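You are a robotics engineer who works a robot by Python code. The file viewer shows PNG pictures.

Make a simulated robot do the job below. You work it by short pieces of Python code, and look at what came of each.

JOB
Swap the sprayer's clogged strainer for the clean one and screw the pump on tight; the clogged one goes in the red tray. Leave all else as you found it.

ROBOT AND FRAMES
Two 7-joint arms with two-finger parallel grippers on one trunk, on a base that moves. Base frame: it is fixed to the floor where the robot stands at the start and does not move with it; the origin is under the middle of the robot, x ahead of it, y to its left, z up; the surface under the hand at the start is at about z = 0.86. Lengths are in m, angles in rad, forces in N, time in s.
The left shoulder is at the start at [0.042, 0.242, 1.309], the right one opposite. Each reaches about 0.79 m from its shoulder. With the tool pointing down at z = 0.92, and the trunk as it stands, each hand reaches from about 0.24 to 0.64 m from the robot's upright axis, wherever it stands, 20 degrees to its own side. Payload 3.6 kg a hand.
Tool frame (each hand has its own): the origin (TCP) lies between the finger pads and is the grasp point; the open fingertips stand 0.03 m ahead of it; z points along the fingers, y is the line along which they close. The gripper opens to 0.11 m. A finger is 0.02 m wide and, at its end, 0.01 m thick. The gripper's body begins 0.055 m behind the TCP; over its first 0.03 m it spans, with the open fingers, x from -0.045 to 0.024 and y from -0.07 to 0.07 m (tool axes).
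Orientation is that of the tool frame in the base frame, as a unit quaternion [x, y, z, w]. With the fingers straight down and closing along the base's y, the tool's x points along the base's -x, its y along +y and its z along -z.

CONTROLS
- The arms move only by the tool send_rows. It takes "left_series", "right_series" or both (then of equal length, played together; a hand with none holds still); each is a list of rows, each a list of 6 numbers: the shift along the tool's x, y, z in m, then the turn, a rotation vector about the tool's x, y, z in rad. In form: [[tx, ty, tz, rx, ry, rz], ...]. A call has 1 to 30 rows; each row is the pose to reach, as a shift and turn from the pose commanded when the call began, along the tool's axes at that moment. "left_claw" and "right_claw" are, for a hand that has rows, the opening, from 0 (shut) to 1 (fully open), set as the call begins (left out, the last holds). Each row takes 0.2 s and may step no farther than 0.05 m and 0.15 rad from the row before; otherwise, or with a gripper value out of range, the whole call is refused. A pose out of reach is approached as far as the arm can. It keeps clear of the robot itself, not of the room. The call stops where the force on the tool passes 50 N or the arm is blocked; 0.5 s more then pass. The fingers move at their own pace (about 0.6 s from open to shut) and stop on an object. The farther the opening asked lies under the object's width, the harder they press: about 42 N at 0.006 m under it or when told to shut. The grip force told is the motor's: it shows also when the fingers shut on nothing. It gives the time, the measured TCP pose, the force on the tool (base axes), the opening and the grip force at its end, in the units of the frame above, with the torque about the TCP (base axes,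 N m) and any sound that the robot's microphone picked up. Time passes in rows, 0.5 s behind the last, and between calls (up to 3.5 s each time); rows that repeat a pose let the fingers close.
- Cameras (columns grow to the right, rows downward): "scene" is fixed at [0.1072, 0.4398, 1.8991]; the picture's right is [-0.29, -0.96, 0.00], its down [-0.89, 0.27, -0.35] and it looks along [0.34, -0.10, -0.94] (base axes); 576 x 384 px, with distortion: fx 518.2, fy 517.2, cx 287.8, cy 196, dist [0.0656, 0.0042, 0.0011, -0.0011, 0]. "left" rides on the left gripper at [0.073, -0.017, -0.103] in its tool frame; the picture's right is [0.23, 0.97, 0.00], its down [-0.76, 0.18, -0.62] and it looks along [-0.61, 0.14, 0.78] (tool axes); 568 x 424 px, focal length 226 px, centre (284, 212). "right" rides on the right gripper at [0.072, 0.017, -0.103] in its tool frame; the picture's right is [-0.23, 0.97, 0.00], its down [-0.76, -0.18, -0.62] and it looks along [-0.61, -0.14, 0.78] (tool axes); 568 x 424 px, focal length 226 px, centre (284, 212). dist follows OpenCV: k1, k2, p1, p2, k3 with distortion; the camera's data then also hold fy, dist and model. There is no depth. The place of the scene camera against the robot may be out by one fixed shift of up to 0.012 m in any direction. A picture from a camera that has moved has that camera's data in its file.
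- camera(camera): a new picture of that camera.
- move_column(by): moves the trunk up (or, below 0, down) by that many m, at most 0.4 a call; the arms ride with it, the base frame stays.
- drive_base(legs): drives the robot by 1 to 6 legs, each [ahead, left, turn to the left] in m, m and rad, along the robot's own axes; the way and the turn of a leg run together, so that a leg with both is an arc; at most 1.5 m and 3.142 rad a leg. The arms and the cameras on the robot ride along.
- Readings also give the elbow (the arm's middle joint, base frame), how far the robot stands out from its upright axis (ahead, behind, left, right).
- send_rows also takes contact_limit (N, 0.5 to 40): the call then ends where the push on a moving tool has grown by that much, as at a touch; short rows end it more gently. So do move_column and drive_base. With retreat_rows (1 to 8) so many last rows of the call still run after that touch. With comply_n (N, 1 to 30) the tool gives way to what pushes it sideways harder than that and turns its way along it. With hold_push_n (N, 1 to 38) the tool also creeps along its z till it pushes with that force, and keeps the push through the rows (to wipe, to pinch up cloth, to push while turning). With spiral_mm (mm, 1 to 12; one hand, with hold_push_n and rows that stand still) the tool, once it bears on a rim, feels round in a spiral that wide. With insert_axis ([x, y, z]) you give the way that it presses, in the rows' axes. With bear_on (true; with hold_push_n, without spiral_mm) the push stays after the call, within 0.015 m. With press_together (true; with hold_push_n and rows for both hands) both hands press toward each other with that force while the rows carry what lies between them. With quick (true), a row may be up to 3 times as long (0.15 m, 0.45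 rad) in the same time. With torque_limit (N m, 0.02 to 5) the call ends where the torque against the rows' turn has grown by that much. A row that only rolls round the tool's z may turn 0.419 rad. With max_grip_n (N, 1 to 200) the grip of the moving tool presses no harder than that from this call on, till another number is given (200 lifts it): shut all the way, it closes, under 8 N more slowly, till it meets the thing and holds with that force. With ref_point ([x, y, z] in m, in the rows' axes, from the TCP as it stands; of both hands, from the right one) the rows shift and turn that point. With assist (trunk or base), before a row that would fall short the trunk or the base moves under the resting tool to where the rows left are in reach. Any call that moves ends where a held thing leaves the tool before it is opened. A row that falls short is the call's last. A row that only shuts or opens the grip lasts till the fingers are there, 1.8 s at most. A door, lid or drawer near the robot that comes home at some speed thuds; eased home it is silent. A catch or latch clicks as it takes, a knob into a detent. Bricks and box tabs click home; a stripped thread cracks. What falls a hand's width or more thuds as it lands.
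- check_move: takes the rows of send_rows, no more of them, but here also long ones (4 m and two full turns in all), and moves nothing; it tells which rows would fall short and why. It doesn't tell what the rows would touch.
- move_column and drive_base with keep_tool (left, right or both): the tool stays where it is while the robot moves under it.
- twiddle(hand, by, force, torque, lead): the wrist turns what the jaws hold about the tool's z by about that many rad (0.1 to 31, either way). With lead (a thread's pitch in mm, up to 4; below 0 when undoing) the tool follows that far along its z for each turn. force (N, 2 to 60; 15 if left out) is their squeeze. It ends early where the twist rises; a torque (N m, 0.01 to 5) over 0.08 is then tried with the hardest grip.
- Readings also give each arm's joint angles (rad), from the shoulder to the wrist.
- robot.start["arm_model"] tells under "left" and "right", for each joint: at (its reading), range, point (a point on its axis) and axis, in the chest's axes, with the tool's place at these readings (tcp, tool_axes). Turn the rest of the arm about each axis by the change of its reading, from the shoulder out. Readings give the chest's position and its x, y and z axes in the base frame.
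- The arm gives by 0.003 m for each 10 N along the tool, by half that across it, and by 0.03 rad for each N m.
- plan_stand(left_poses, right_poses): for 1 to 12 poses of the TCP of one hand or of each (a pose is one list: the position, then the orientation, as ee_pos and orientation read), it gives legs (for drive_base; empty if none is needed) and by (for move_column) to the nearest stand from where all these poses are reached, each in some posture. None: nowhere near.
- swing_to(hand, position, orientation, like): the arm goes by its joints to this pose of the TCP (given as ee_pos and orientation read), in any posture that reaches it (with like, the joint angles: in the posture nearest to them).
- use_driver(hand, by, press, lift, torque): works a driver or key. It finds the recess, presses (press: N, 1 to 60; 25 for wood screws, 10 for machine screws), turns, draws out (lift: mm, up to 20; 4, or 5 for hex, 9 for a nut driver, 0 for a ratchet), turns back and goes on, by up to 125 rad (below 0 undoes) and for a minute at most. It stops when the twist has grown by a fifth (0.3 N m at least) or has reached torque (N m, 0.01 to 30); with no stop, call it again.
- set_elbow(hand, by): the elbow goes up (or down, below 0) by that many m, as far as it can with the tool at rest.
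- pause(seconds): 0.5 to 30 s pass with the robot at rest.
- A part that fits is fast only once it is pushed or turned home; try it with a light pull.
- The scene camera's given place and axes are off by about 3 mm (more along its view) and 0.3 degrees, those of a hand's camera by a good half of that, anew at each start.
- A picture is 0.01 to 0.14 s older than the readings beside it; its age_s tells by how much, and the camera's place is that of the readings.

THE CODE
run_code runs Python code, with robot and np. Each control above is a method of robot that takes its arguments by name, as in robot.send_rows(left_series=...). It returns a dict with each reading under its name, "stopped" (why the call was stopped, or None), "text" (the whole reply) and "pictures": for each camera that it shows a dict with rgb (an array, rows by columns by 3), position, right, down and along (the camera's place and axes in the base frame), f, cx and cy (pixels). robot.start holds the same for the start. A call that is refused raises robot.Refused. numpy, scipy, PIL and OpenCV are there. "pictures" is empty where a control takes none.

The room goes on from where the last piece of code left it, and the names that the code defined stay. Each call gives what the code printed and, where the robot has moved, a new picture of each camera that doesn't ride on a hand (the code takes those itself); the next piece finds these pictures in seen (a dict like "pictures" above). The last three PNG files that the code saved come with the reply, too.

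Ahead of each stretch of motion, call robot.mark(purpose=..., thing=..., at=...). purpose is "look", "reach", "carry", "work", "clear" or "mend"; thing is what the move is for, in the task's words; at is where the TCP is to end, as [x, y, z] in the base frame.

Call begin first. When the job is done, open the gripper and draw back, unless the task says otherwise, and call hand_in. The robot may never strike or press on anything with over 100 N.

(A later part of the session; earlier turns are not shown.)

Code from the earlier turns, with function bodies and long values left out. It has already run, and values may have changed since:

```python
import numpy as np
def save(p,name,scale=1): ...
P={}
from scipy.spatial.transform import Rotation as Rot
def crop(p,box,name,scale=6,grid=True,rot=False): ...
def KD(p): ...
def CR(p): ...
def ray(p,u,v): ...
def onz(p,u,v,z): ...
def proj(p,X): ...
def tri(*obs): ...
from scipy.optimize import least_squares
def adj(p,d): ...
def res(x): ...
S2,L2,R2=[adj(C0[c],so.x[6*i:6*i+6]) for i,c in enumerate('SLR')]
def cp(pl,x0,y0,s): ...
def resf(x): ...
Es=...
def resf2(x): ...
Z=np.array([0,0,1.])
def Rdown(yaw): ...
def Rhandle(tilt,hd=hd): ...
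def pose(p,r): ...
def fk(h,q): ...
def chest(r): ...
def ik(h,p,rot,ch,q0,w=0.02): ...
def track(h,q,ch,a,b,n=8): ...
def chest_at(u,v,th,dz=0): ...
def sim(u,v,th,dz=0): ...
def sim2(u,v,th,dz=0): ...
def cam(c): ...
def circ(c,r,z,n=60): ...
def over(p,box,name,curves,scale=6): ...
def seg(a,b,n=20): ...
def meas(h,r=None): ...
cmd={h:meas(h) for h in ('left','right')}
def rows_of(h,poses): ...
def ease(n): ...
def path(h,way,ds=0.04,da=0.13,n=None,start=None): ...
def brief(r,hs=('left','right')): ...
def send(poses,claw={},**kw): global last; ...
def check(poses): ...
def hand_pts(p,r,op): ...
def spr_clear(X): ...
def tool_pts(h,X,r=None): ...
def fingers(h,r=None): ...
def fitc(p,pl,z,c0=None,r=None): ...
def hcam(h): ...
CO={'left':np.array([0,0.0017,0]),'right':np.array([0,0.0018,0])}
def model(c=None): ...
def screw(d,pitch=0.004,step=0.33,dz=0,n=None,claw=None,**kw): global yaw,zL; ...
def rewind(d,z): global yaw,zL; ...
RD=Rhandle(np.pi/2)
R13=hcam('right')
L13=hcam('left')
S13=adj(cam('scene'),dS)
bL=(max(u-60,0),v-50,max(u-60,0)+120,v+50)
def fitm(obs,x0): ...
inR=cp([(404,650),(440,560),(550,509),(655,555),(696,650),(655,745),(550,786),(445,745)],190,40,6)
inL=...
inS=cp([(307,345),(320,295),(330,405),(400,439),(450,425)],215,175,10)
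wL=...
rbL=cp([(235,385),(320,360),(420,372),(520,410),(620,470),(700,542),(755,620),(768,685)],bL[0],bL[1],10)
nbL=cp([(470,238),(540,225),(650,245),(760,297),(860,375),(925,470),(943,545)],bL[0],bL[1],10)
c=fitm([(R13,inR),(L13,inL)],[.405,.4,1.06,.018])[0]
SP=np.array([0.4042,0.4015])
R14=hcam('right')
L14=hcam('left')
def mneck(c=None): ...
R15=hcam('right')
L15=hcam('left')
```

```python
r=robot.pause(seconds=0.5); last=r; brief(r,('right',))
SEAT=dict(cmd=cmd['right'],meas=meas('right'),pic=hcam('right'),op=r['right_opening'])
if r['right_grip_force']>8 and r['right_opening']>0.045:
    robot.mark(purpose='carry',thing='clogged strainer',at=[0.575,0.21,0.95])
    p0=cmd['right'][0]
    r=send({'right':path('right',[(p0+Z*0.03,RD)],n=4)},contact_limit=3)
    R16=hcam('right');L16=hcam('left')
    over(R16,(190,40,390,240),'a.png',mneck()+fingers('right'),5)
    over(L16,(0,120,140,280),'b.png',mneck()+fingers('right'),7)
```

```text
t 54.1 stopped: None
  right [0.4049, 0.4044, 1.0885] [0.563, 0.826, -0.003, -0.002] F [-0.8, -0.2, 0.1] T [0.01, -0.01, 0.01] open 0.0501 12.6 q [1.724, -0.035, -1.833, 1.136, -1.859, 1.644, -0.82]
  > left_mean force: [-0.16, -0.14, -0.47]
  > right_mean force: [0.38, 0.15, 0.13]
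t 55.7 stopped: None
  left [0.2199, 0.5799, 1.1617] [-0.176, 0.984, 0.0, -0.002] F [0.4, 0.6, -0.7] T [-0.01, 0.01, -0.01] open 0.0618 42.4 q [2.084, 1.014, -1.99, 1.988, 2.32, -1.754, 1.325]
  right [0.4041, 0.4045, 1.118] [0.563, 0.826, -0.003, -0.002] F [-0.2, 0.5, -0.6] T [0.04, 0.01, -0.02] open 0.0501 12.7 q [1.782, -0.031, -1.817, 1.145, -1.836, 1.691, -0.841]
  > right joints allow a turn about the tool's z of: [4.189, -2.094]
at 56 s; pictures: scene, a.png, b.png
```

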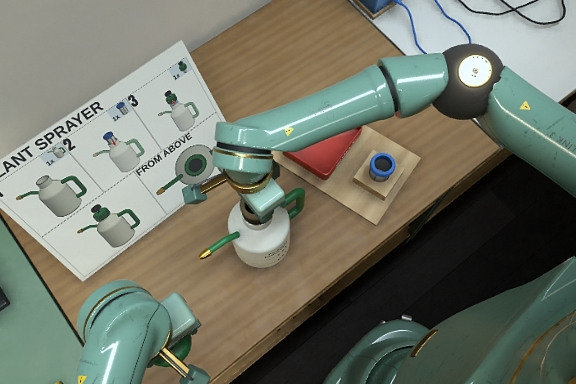

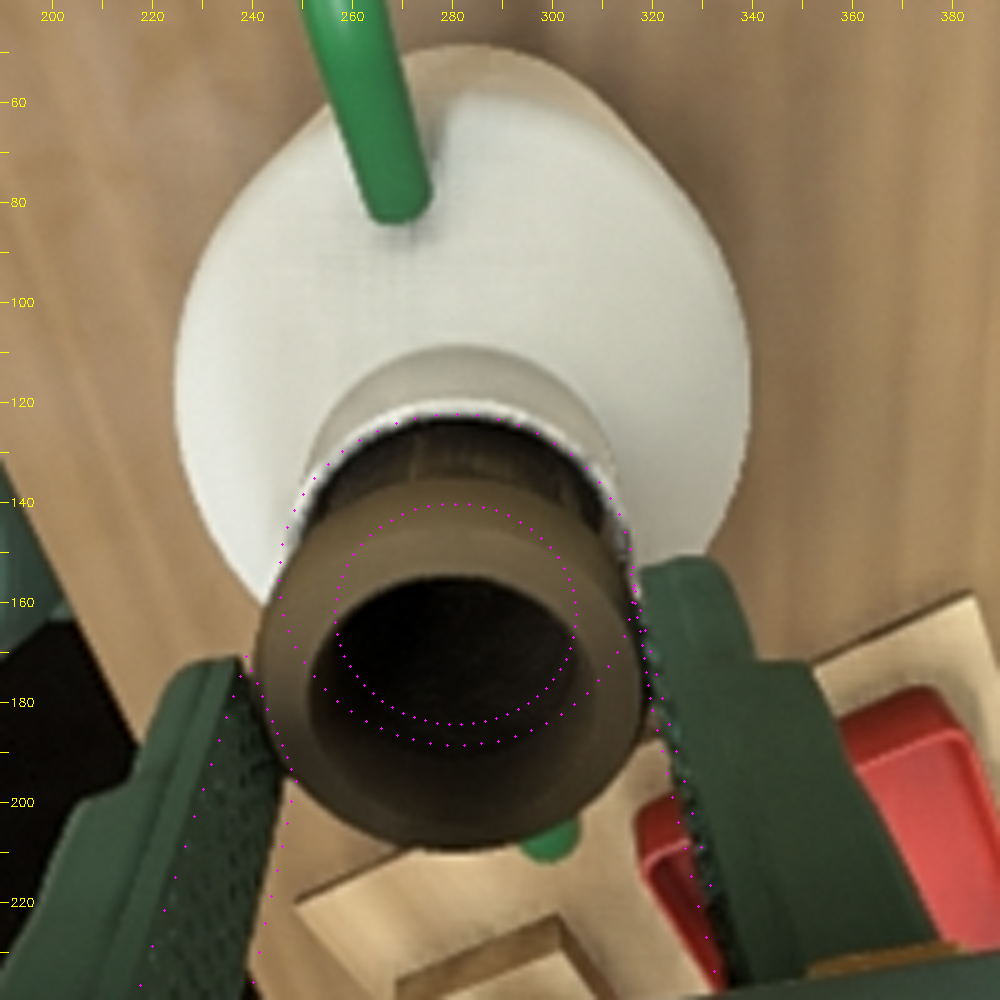

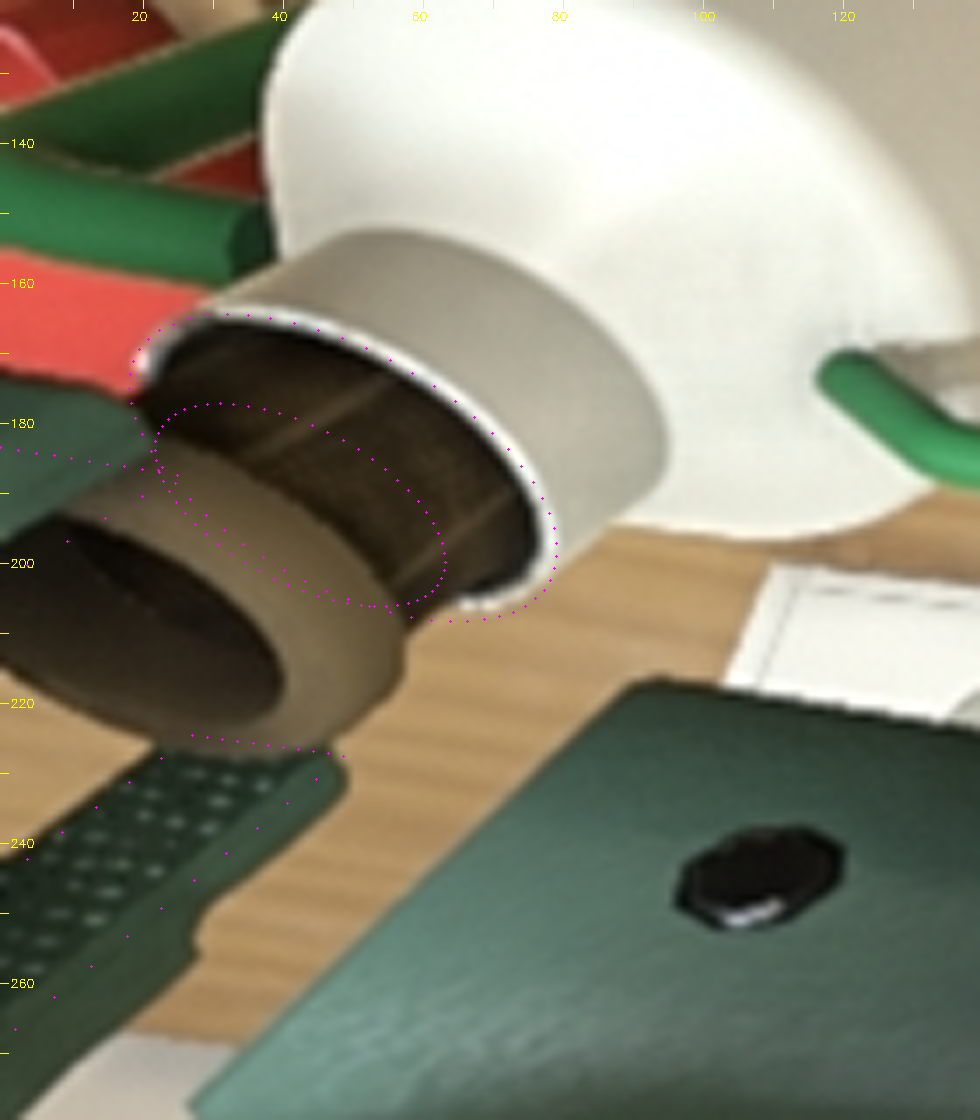

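```python
r=send({'right':path('right',[(p0+Z*0.08,RD)],ds=0.025)})
R17=hcam('right');L17=hcam('left'); r17=last
pt=meas('right')[0]; zt=pt[2]-(1.0885-1.0642)
over(L17,(0,120,140,280),'b.png',mneck()[:1]+[circ(SP,.021,zt-.06),circ(SP,.021,zt-.07)],7)
over(R17,(190,40,390,240),'a.png',mneck()[:1],5)
TR=np.array([0.572,0.209])
check({'right':[(np.array([0.48,0.31,1.15]),RD),(np.r_[TR,1.03],RD),(np.r_[TR,0.955],RD),(np.array([0.4656,0.1197,1.02]),RD),(np.array([0.4656,0.1197,0.96]),RD)]})
```

```text
t 56.9 stopped: None
  left [0.2199, 0.58, 1.1616] [-0.175, 0.985, 0.0, -0.002] F [-0.2, 0.0, -0.1] T [0.01, -0.02, 0.0] open 0.0618 42.3 q [2.084, 1.014, -1.99, 1.988, 2.32, -1.754, 1.325]
  right [0.4033, 0.4056, 1.1674] [0.563, 0.826, -0.003, -0.002] F [0.5, 0.0, 0.7] T [0.01, 0.06, -0.01] open 0.0501 12.9 q [1.876, -0.037, -1.796, 1.126, -1.794, 1.777, -0.899]
  > right joints allow a turn about the tool's z of: [4.014, -2.094]
every row is in reach
at 57 s; pictures: scene, b.png, a.png
```

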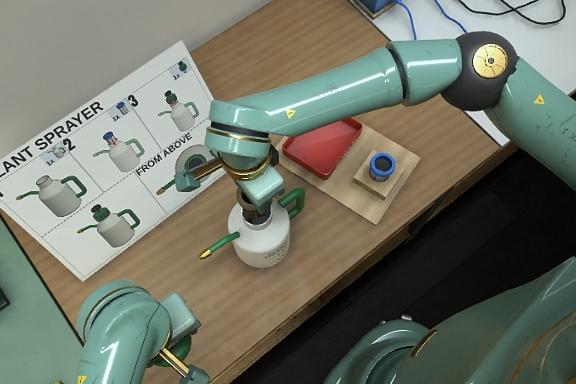

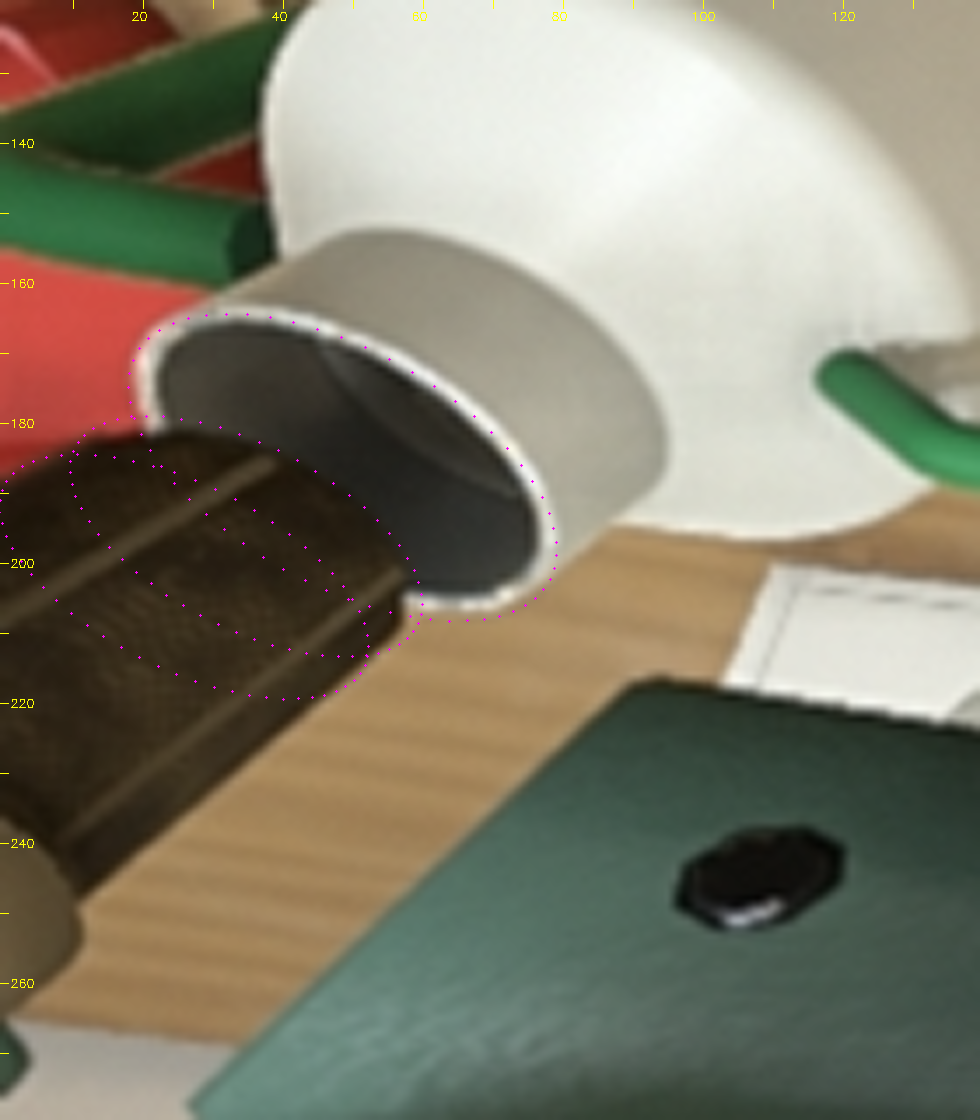

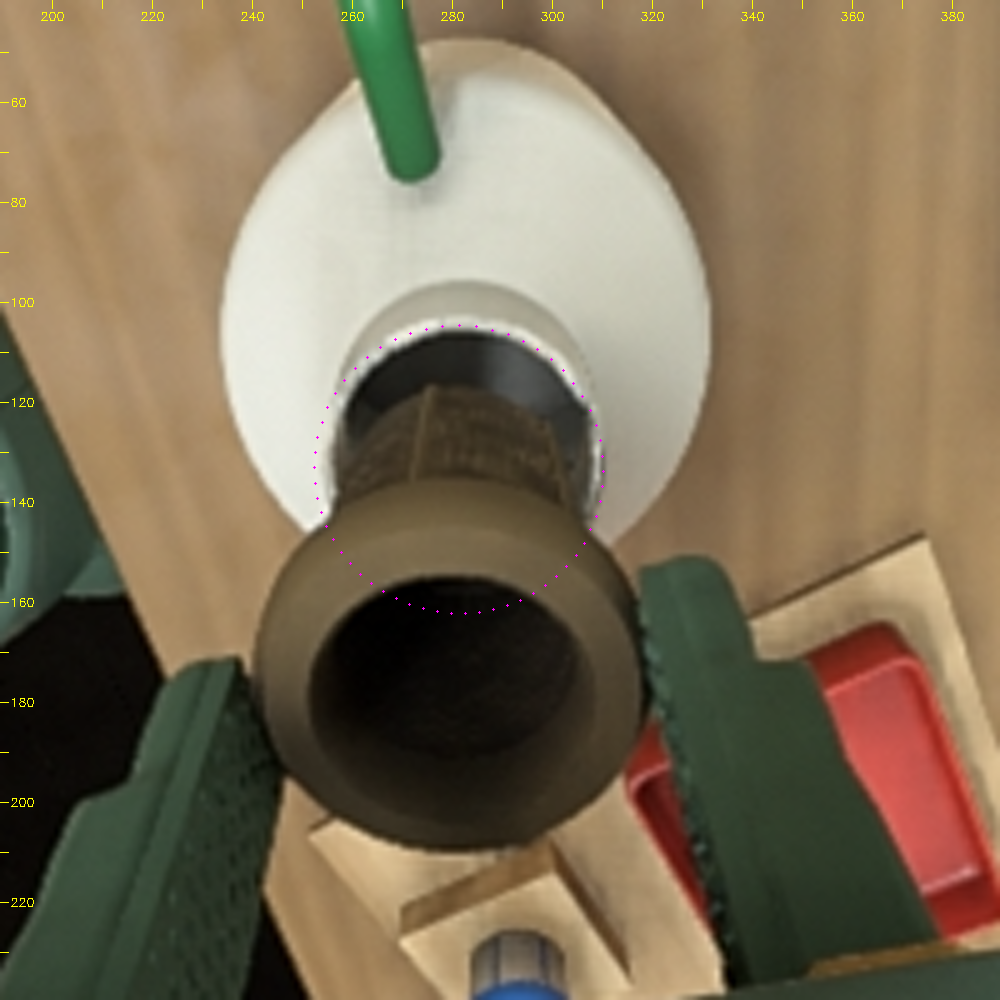

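```python
TR=np.array([0.576,0.21])
ps=path('right',[([0.46,0.34,1.165],RD),([0.555,0.233,1.085],RD),([*TR,1.025],RD),([*TR,0.976],RD)],ds=0.035)
r=send({'right':ps})
if not r['stopped']:
    r=send({'right':[(np.r_[TR,z],RD) for z in np.arange(0.973,0.955,-0.0025)]},contact_limit=2)
R18=hcam('right'); crop(R18,(130,0,450,260),'a.png',4)
S18=cam('scene'); crop(S18,(250,60,440,240),'b.png',5)
```

```text
t 60.1 stopped: None
  left [0.2199, 0.5799, 1.1617] [-0.176, 0.984, 0.0, -0.002] F [0.2, 0.5, -1.1] T [0.0, -0.01, -0.03] open 0.0618 42.3 q [2.084, 1.014, -1.99, 1.988, 2.32, -1.754, 1.325]
  right [0.577, 0.2121, 0.973] [0.563, 0.827, -0.003, -0.002] F [0.3, -0.2, -0.2] T [0.0, 0.0, -0.03] open 0.0501 12.4 q [1.543, 0.447, -1.93, 1.124, -1.861, 1.398, -1.192]
  > right joints allow a turn about the tool's z of: [4.538, -1.745]
t 61.6 stopped: stopped in row 5 (right hand): the force on the tool changed by as much as was asked; the commanded pose now lies on the row's line, as far along as the tool got
  left [0.2198, 0.5799, 1.1617] [-0.176, 0.984, 0.0, -0.002] F [-0.1, 1.4, -0.8] T [0.02, 0.01, 0.0] open 0.0618 41.5 q [2.084, 1.014, -1.99, 1.988, 2.32, -1.754, 1.325]
  right [0.5759, 0.2097, 0.9657] [0.563, 0.826, -0.003, -0.001] F [-0.4, 0.1, -0.2] T [-0.02, -0.03, 0.02] open 0.0501 12.6 q [1.529, 0.445, -1.93, 1.115, -1.862, 1.384, -1.19]
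  > right joints allow a turn about the tool's z of: [4.538, -1.745]
  > stopped in row 5 (right hand): the force on the tool changed by as much as was asked; the commanded pose now lies on the row's line, as far along as the tool got
at 62 s; pictures: scene, a.png, b.png
```

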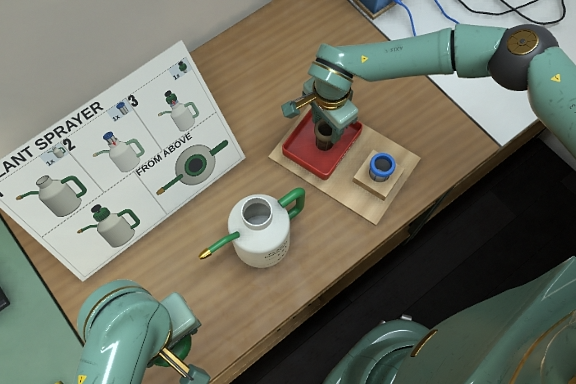

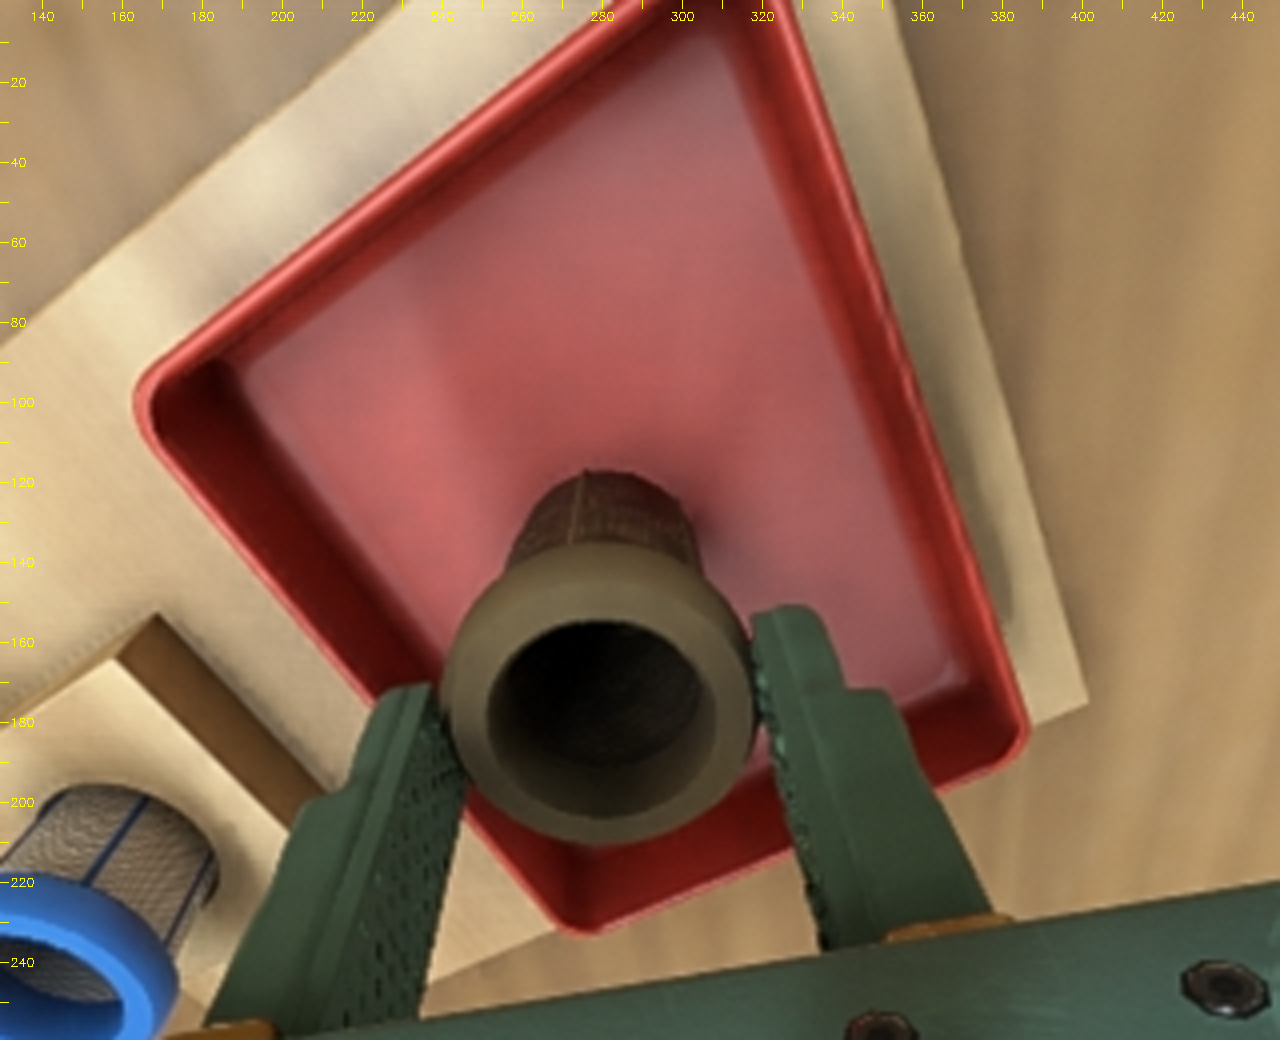

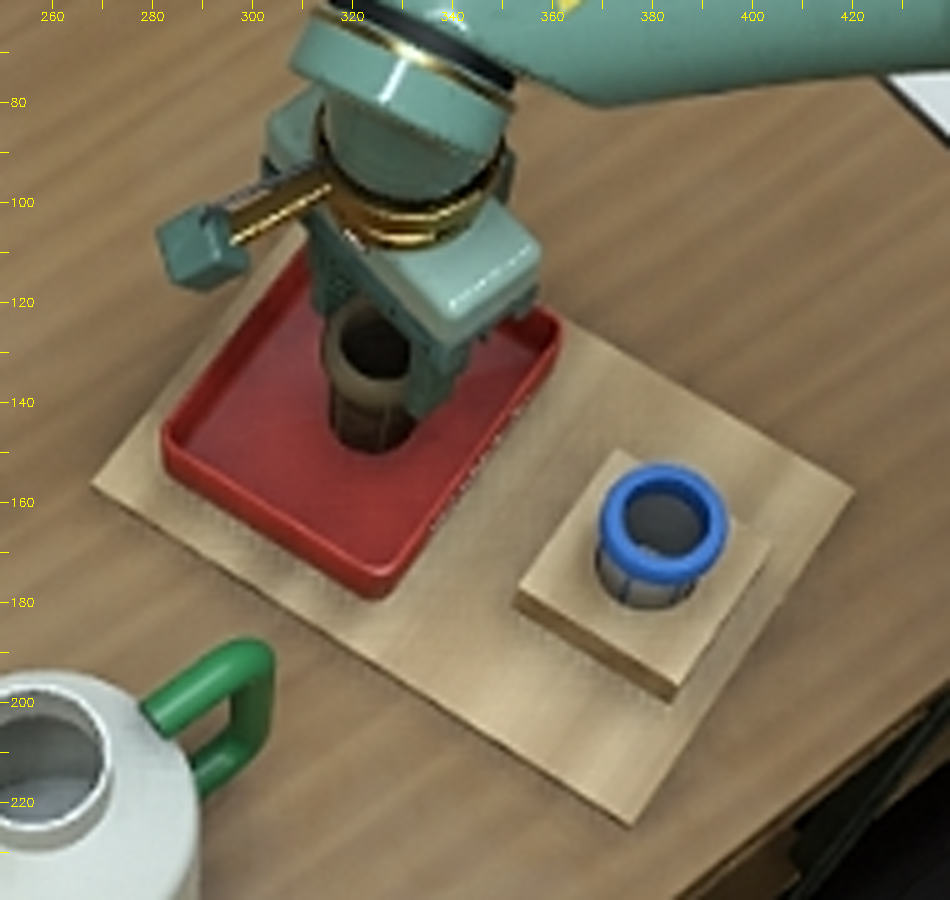

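```python
CS=np.array([0.4656,0.1197])
robot.mark(purpose='clear',thing='clogged strainer',at=[0.576,0.21,1.0])
r=send({'right':[cmd['right']]},{'right':0.66})
assert r['right_opening']>0.062
robot.mark(purpose='reach',thing='clean strainer',at=[0.4656,0.1197,0.964])
pc=cmd['right'][0]
ps=path('right',[([pc[0],pc[1],0.995],RD),([*(pc[:2]*.5+CS*.5),1.015],RD),([*CS,0.995],RD)],ds=0.028)
r=send({'right':ps})
R19=hcam('right'); over(R19,(190,60,390,240),'a.png',[circ(CS,.018,.9405),circ(CS,.026,.936)]+fingers('right'),6)
```

```text
t 62.1 stopped: None
  left [0.2199, 0.5799, 1.1617] [-0.176, 0.984, 0.0, -0.002] F [0.4, -0.6, -0.9] T [-0.01, -0.01, 0.01] open 0.0618 41.6 q [2.084, 1.014, -1.99, 1.988, 2.32, -1.754, 1.325]
  right [0.5778, 0.2102, 0.9654] [0.564, 0.826, -0.003, -0.002] F [0.0, -0.2, -0.2] T [-0.01, -0.01, 0.01] open 0.0722 0.1 q [1.527, 0.443, -1.93, 1.112, -1.862, 1.384, -1.194]
  > left_mean force: [0.55, -0.17, -0.79]
  > right_mean force: [-0.15, 0.29, 0.23]
  > right joints allow a turn about the tool's z of: [4.538, -1.745]
t 64.1 stopped: None
  left [0.2198, 0.5799, 1.1617] [-0.176, 0.984, 0.0, -0.002] F [0.2, 0.0, -0.7] T [0.0, 0.0, 0.0] open 0.0618 41.9 q [2.084, 1.014, -1.99, 1.988, 2.32, -1.754, 1.325]
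  right [0.4662, 0.1198, 0.9965] [0.564, 0.826, 0.004, 0.001] F [-0.4, 0.3, 0.1] T [0.0, -0.03, 0.03] open 0.0722 0.2 q [1.656, 0.85, -2.009, 1.913, -2.1, 1.379, -0.768]
  > right joints allow a turn about the tool's z of: [4.363, -2.269]
at 64 s; pictures: scene, a.png
```

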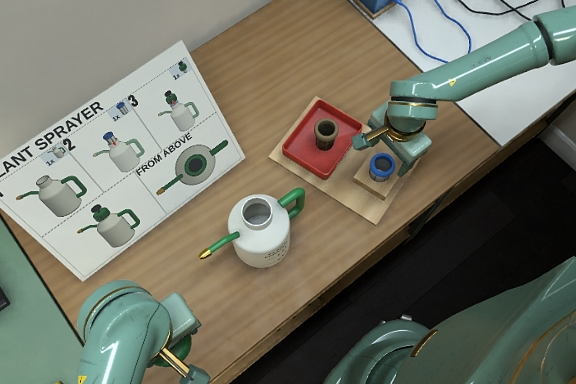

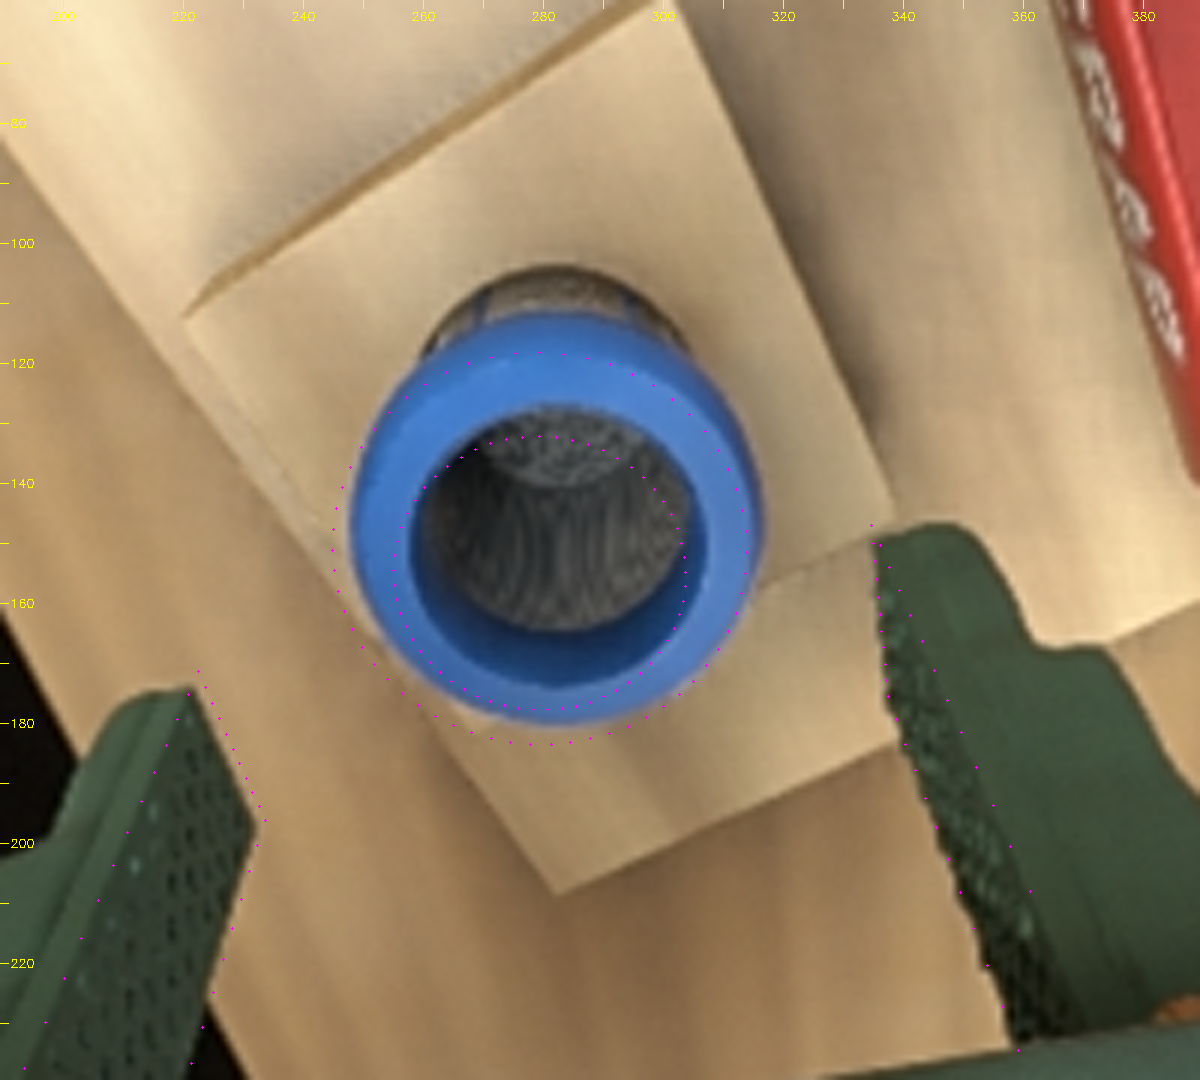

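```python
inB=cp([(408,545),(445,453),(558,405),(665,450),(708,545),(665,647),(556,688),(450,645)],190,60,6)
ouB=cp([(349,520),(385,400),(460,333),(560,310),(660,335),(730,400),(765,520),(710,660),(556,724),(405,662)],190,60,6)
ouR=cp([(347,635),(383,512),(455,443),(552,418),(650,443),(720,510),(756,635),(700,765),(550,826),(402,768)],190,40,6)
for z in (.936,.938,.940): print(z,fitc(R19,inB,z),fitc(R19,ouB,z-.004))
print(fitc(R13,inR,1.0642),fitc(R13,ouR,1.0602))
in18=cp([(5,940),(60,952),(105,980),(124,1010),(115,1035)],130,0,4)
print(fitm([(R19,inB),(R18,in18)],[.466,.122,.94,.018]))
print(fitm([(R19,inB),(R18,in18),(L2,Es['i'][1][1]),(S2,Es['i'][2][1])],[.466,.122,.94,.018]))
def tcp_from_cam(p,h):
    Rt=CR(p).T@CM[h][1]; return np.array(p['position'])-Rt@CM[h][0],Rot.from_matrix(Rt)
CM={}
for h,pp in (('left',P['left']),('right',P['right'])):
    p_,q_=meas(h,robot.start); CM[h]=(q_.inv().apply(pp['position']-p_)+CO[h],CR(pp)@q_.as_matrix())
print(tcp_from_cam(R19,'right')[0],tcp_from_cam(hcam('right'),'right')[0],cmd['right'][0])
```

```text
0.936 (array([0.4677, 0.1213, 0.0187]), 0.0002) (array([0.4675, 0.1222, 0.027 ]), 0.0006)
0.938 (array([0.4676, 0.1222, 0.0185]), 0.0002) (array([0.4674, 0.123 , 0.0267]), 0.0006)
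0.94 (array([0.4674, 0.1231, 0.0183]), 0.0001) (array([0.4673, 0.1238, 0.0263]), 0.0006)
(array([0.4041, 0.4035, 0.0183]), 0.0002) (array([0.4042, 0.4039, 0.0267]), 0.0006)
(array([0.4672, 0.1238, 0.9413, 0.018 ]), array([-0. , -0.1, -0.1, -0.1,  0.3,  0.5,  0.2,  0.1, -0.1,  0.1,  0.2, -0. , -1. ]))
(array([0.4665, 0.1211, 0.94  , 0.018 ]), array([-0.6,  0.9,  2.1,  2.2,  1.7,  0.1, -1.7, -1.8,  1.2,  1.1,  0.5, -0.3, -1.8,  1.9,  1.2, -1.1, -2.6, -2.1, -0.9, -0.1,  0.4,  0.3,  1.5,
        0.2, -2.3]))
[0.4668 0.1191 0.9943] [0.4668 0.1191 0.9943] [0.4656 0.1197 0.995 ]
at 64 s; pictures: none, as the robot has not moved
```

```python
g=np.array([0.4666,0.1238,0.9640])
r=send({'right':path('right',[(g,RD)],ds=0.02)})
r=send({'right':[cmd['right']]*3},{'right':0},max_grip_n=15)
R20=hcam('right'); crop(R20,(220,100,360,230),'a.png',7); crop(SEAT['pic'],(220,100,360,230),'b.png',7)
```

```text
t 65.4 stopped: None
  left [0.2199, 0.5799, 1.1617] [-0.175, 0.985, 0.0, -0.002] F [1.0, -0.2, -0.3] T [-0.06, -0.05, -0.01] open 0.0618 41.8 q [2.084, 1.014, -1.99, 1.988, 2.32, -1.754, 1.325]
  right [0.4685, 0.1234, 0.9642] [0.564, 0.826, 0.003, 0.0] F [-0.2, 1.1, -0.2] T [0.01, -0.01, 0.0] open 0.0722 0.0 q [1.581, 0.812, -2.014, 1.85, -2.124, 1.319, -0.745]
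  > right joints allow a turn about the tool's z of: [4.189, -2.443]
t 67.7 stopped: None
  left [0.2199, 0.5799, 1.1617] [-0.176, 0.984, 0.0, -0.002] F [0.5, -1.0, -0.3] T [0.01, -0.01, -0.01] open 0.0618 42.3 q [2.084, 1.014, -1.99, 1.988, 2.32, -1.754, 1.325]
  right [0.4684, 0.1231, 0.9642] [0.565, 0.825, 0.001, 0.0] F [-0.7, 0.0, 1.9] T [0.0, 0.02, 0.01] open 0.051 12.5 q [1.581, 0.812, -2.012, 1.848, -2.121, 1.321, -0.749]
  > left_mean force: [-0.21, 0.05, -0.81]
  > right_mean force: [0.05, 0.38, 0.47]
  > right joints allow a turn about the tool's z of: [4.189, -2.443]
at 68 s; pictures: scene, a.png, b.png
```

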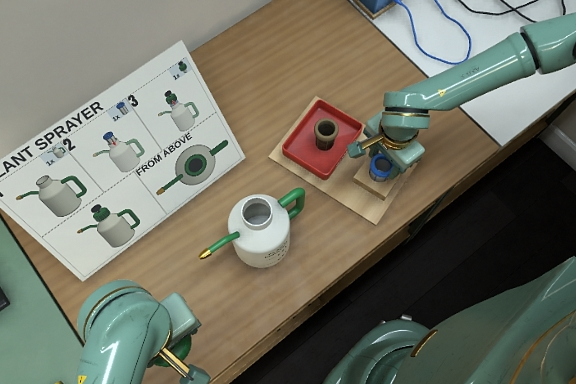

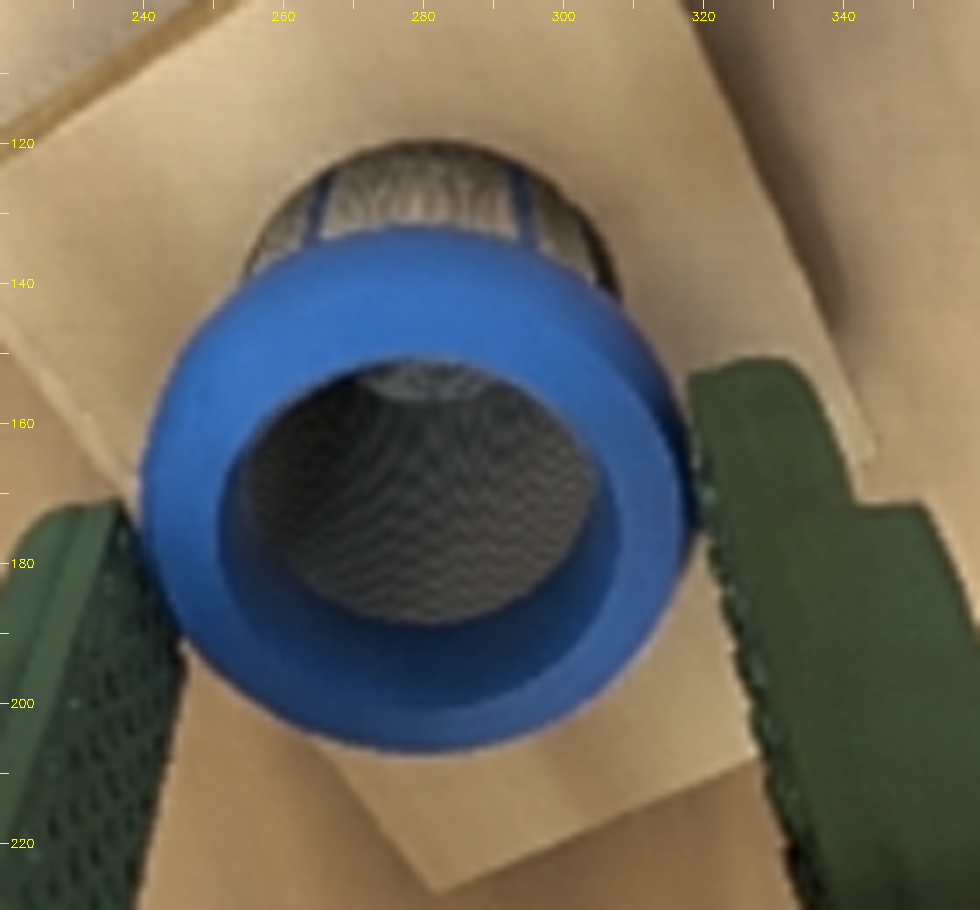

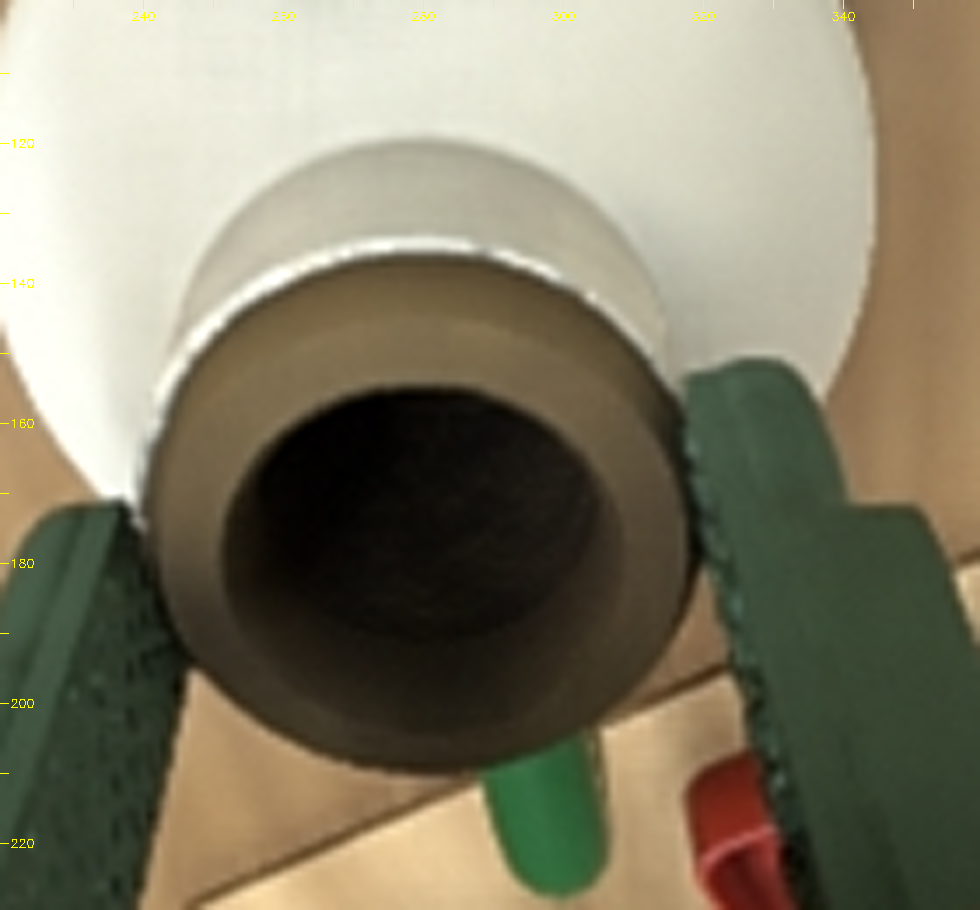

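```python
robot.mark(purpose='carry',thing='clean strainer',at=[0.405,0.402,1.0885])
ps=path('right',[(g+Z*0.04,RD),([0.457,0.175,1.10],RD),([0.425,0.32,1.167],RD),([0.4045,0.405,1.165],RD)],ds=0.03)
r=send({'right':ps})
R21=hcam('right');L21=hcam('left')
pt=tcp_from_cam(R21,'right')[0]; print(pt); zt=pt[2]-(1.0885-1.0642)
over(L21,(0,120,140,280),'b.png',mneck()[:1]+[circ(SP,.021,zt-.068)],7)
over(R21,(190,40,390,240),'a.png',mneck()[:1],5)
```

```text
t 71.2 stopped: None
  left [0.22, 0.58, 1.1617] [-0.175, 0.985, 0.0, -0.002] F [0.3, 0.2, -0.3] T [-0.01, 0.01, 0.01] open 0.0618 42.3 q [2.084, 1.014, -1.99, 1.988, 2.32, -1.754, 1.323]
  right [0.4037, 0.4043, 1.1669] [0.565, 0.825, 0.002, 0.0] F [-0.8, 0.8, 0.1] T [0.0, 0.0, -0.02] open 0.051 12.5 q [1.873, -0.028, -1.789, 1.138, -1.81, 1.773, -0.888]
  > right joints allow a turn about the tool's z of: [4.014, -2.094]
[0.4036 0.4067 1.1675]
at 71 s; pictures: scene, b.png, a.png
```

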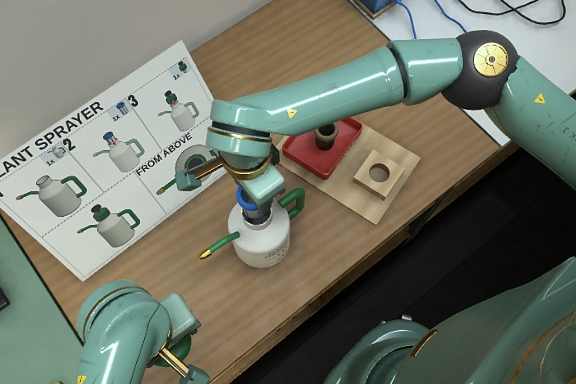

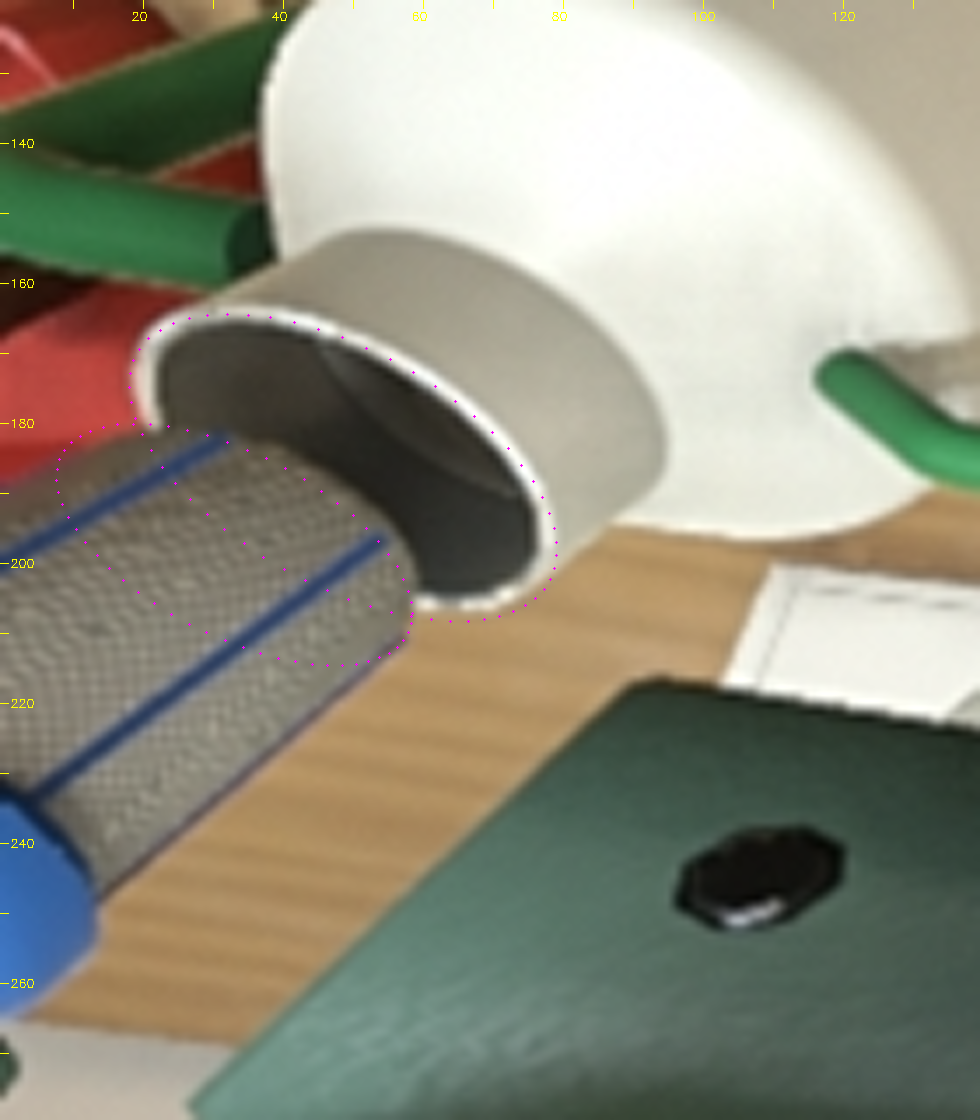

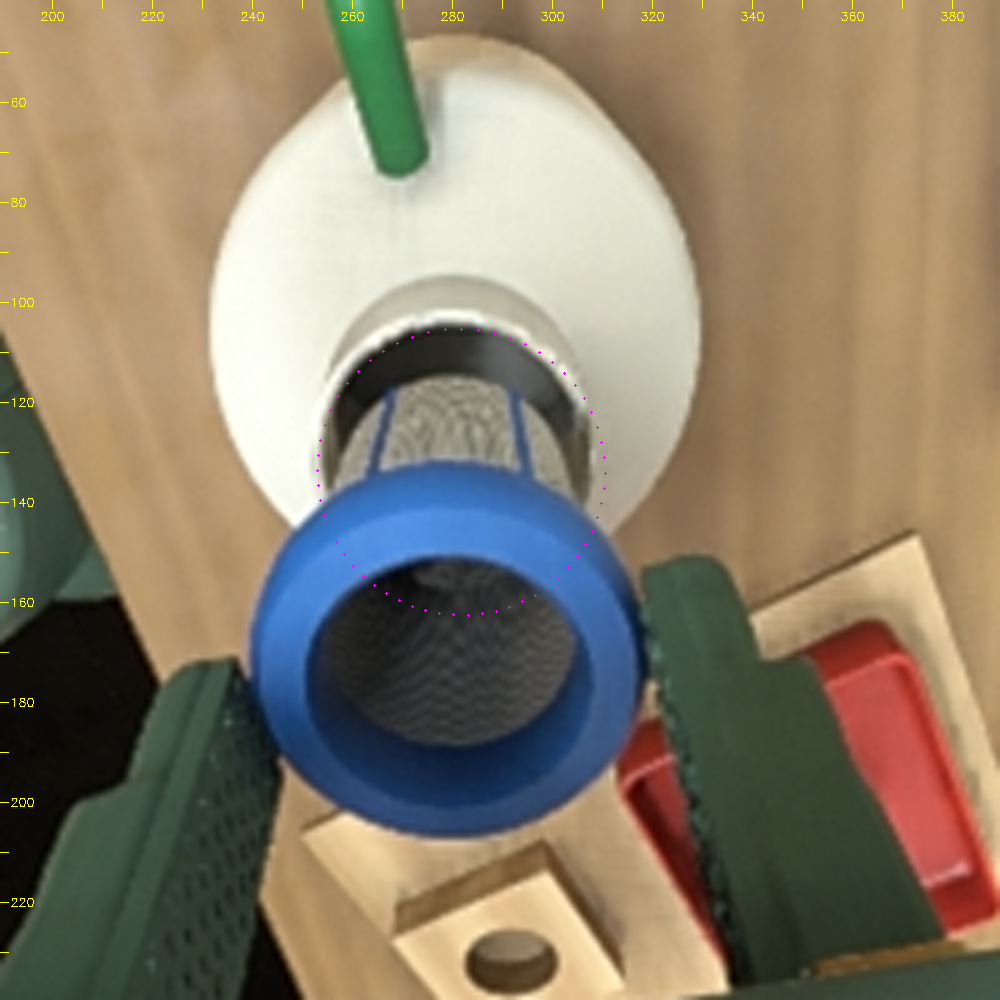

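```python
a=cmd['right'][0]; tx=np.array([0.4046,0.4038])
zs=[1.16,1.155,1.15,1.145,1.14,1.13,1.12,1.11,1.10,1.095,1.092,1.09,1.088,1.086,1.084]
ps=[(np.r_[a[:2]+(tx-a[:2])*min(1,(i+1)/2),z],RD) for i,z in enumerate(zs)]
r=send({'right':ps},contact_limit=3)
R22=hcam('right');L22=hcam('left')
over(L22,(0,140,120,250),'b.png',mneck(),9)
crop(R22,(220,100,360,230),'a.png',7)
```

```text
t 75.5 stopped: stopped in row 15 (right hand): the force on the tool changed by as much as was asked; the commanded pose now lies on the row's line, as far along as the tool got
  left [0.2199, 0.5801, 1.1616] [-0.176, 0.984, 0.0, -0.002] F [-0.1, -0.8, -0.9] T [0.0, 0.0, -0.02] open 0.0618 42.2 q [2.084, 1.014, -1.99, 1.988, 2.32, -1.754, 1.325]
  right [0.4049, 0.4019, 1.0891] [0.564, 0.826, 0.003, 0.0] F [-0.9, -0.1, -0.5] T [-0.04, -0.03, -0.01] open 0.051 12.3 q [1.731, -0.023, -1.833, 1.164, -1.866, 1.634, -0.799]
  > right joints allow a turn about the tool's z of: [4.189, -2.094]
  > stopped in row 15 (right hand): the force on the tool changed by as much as was asked; the commanded pose now lies on the row's line, as far along as the tool got
at 75 s; pictures: scene, b.png, a.png
```

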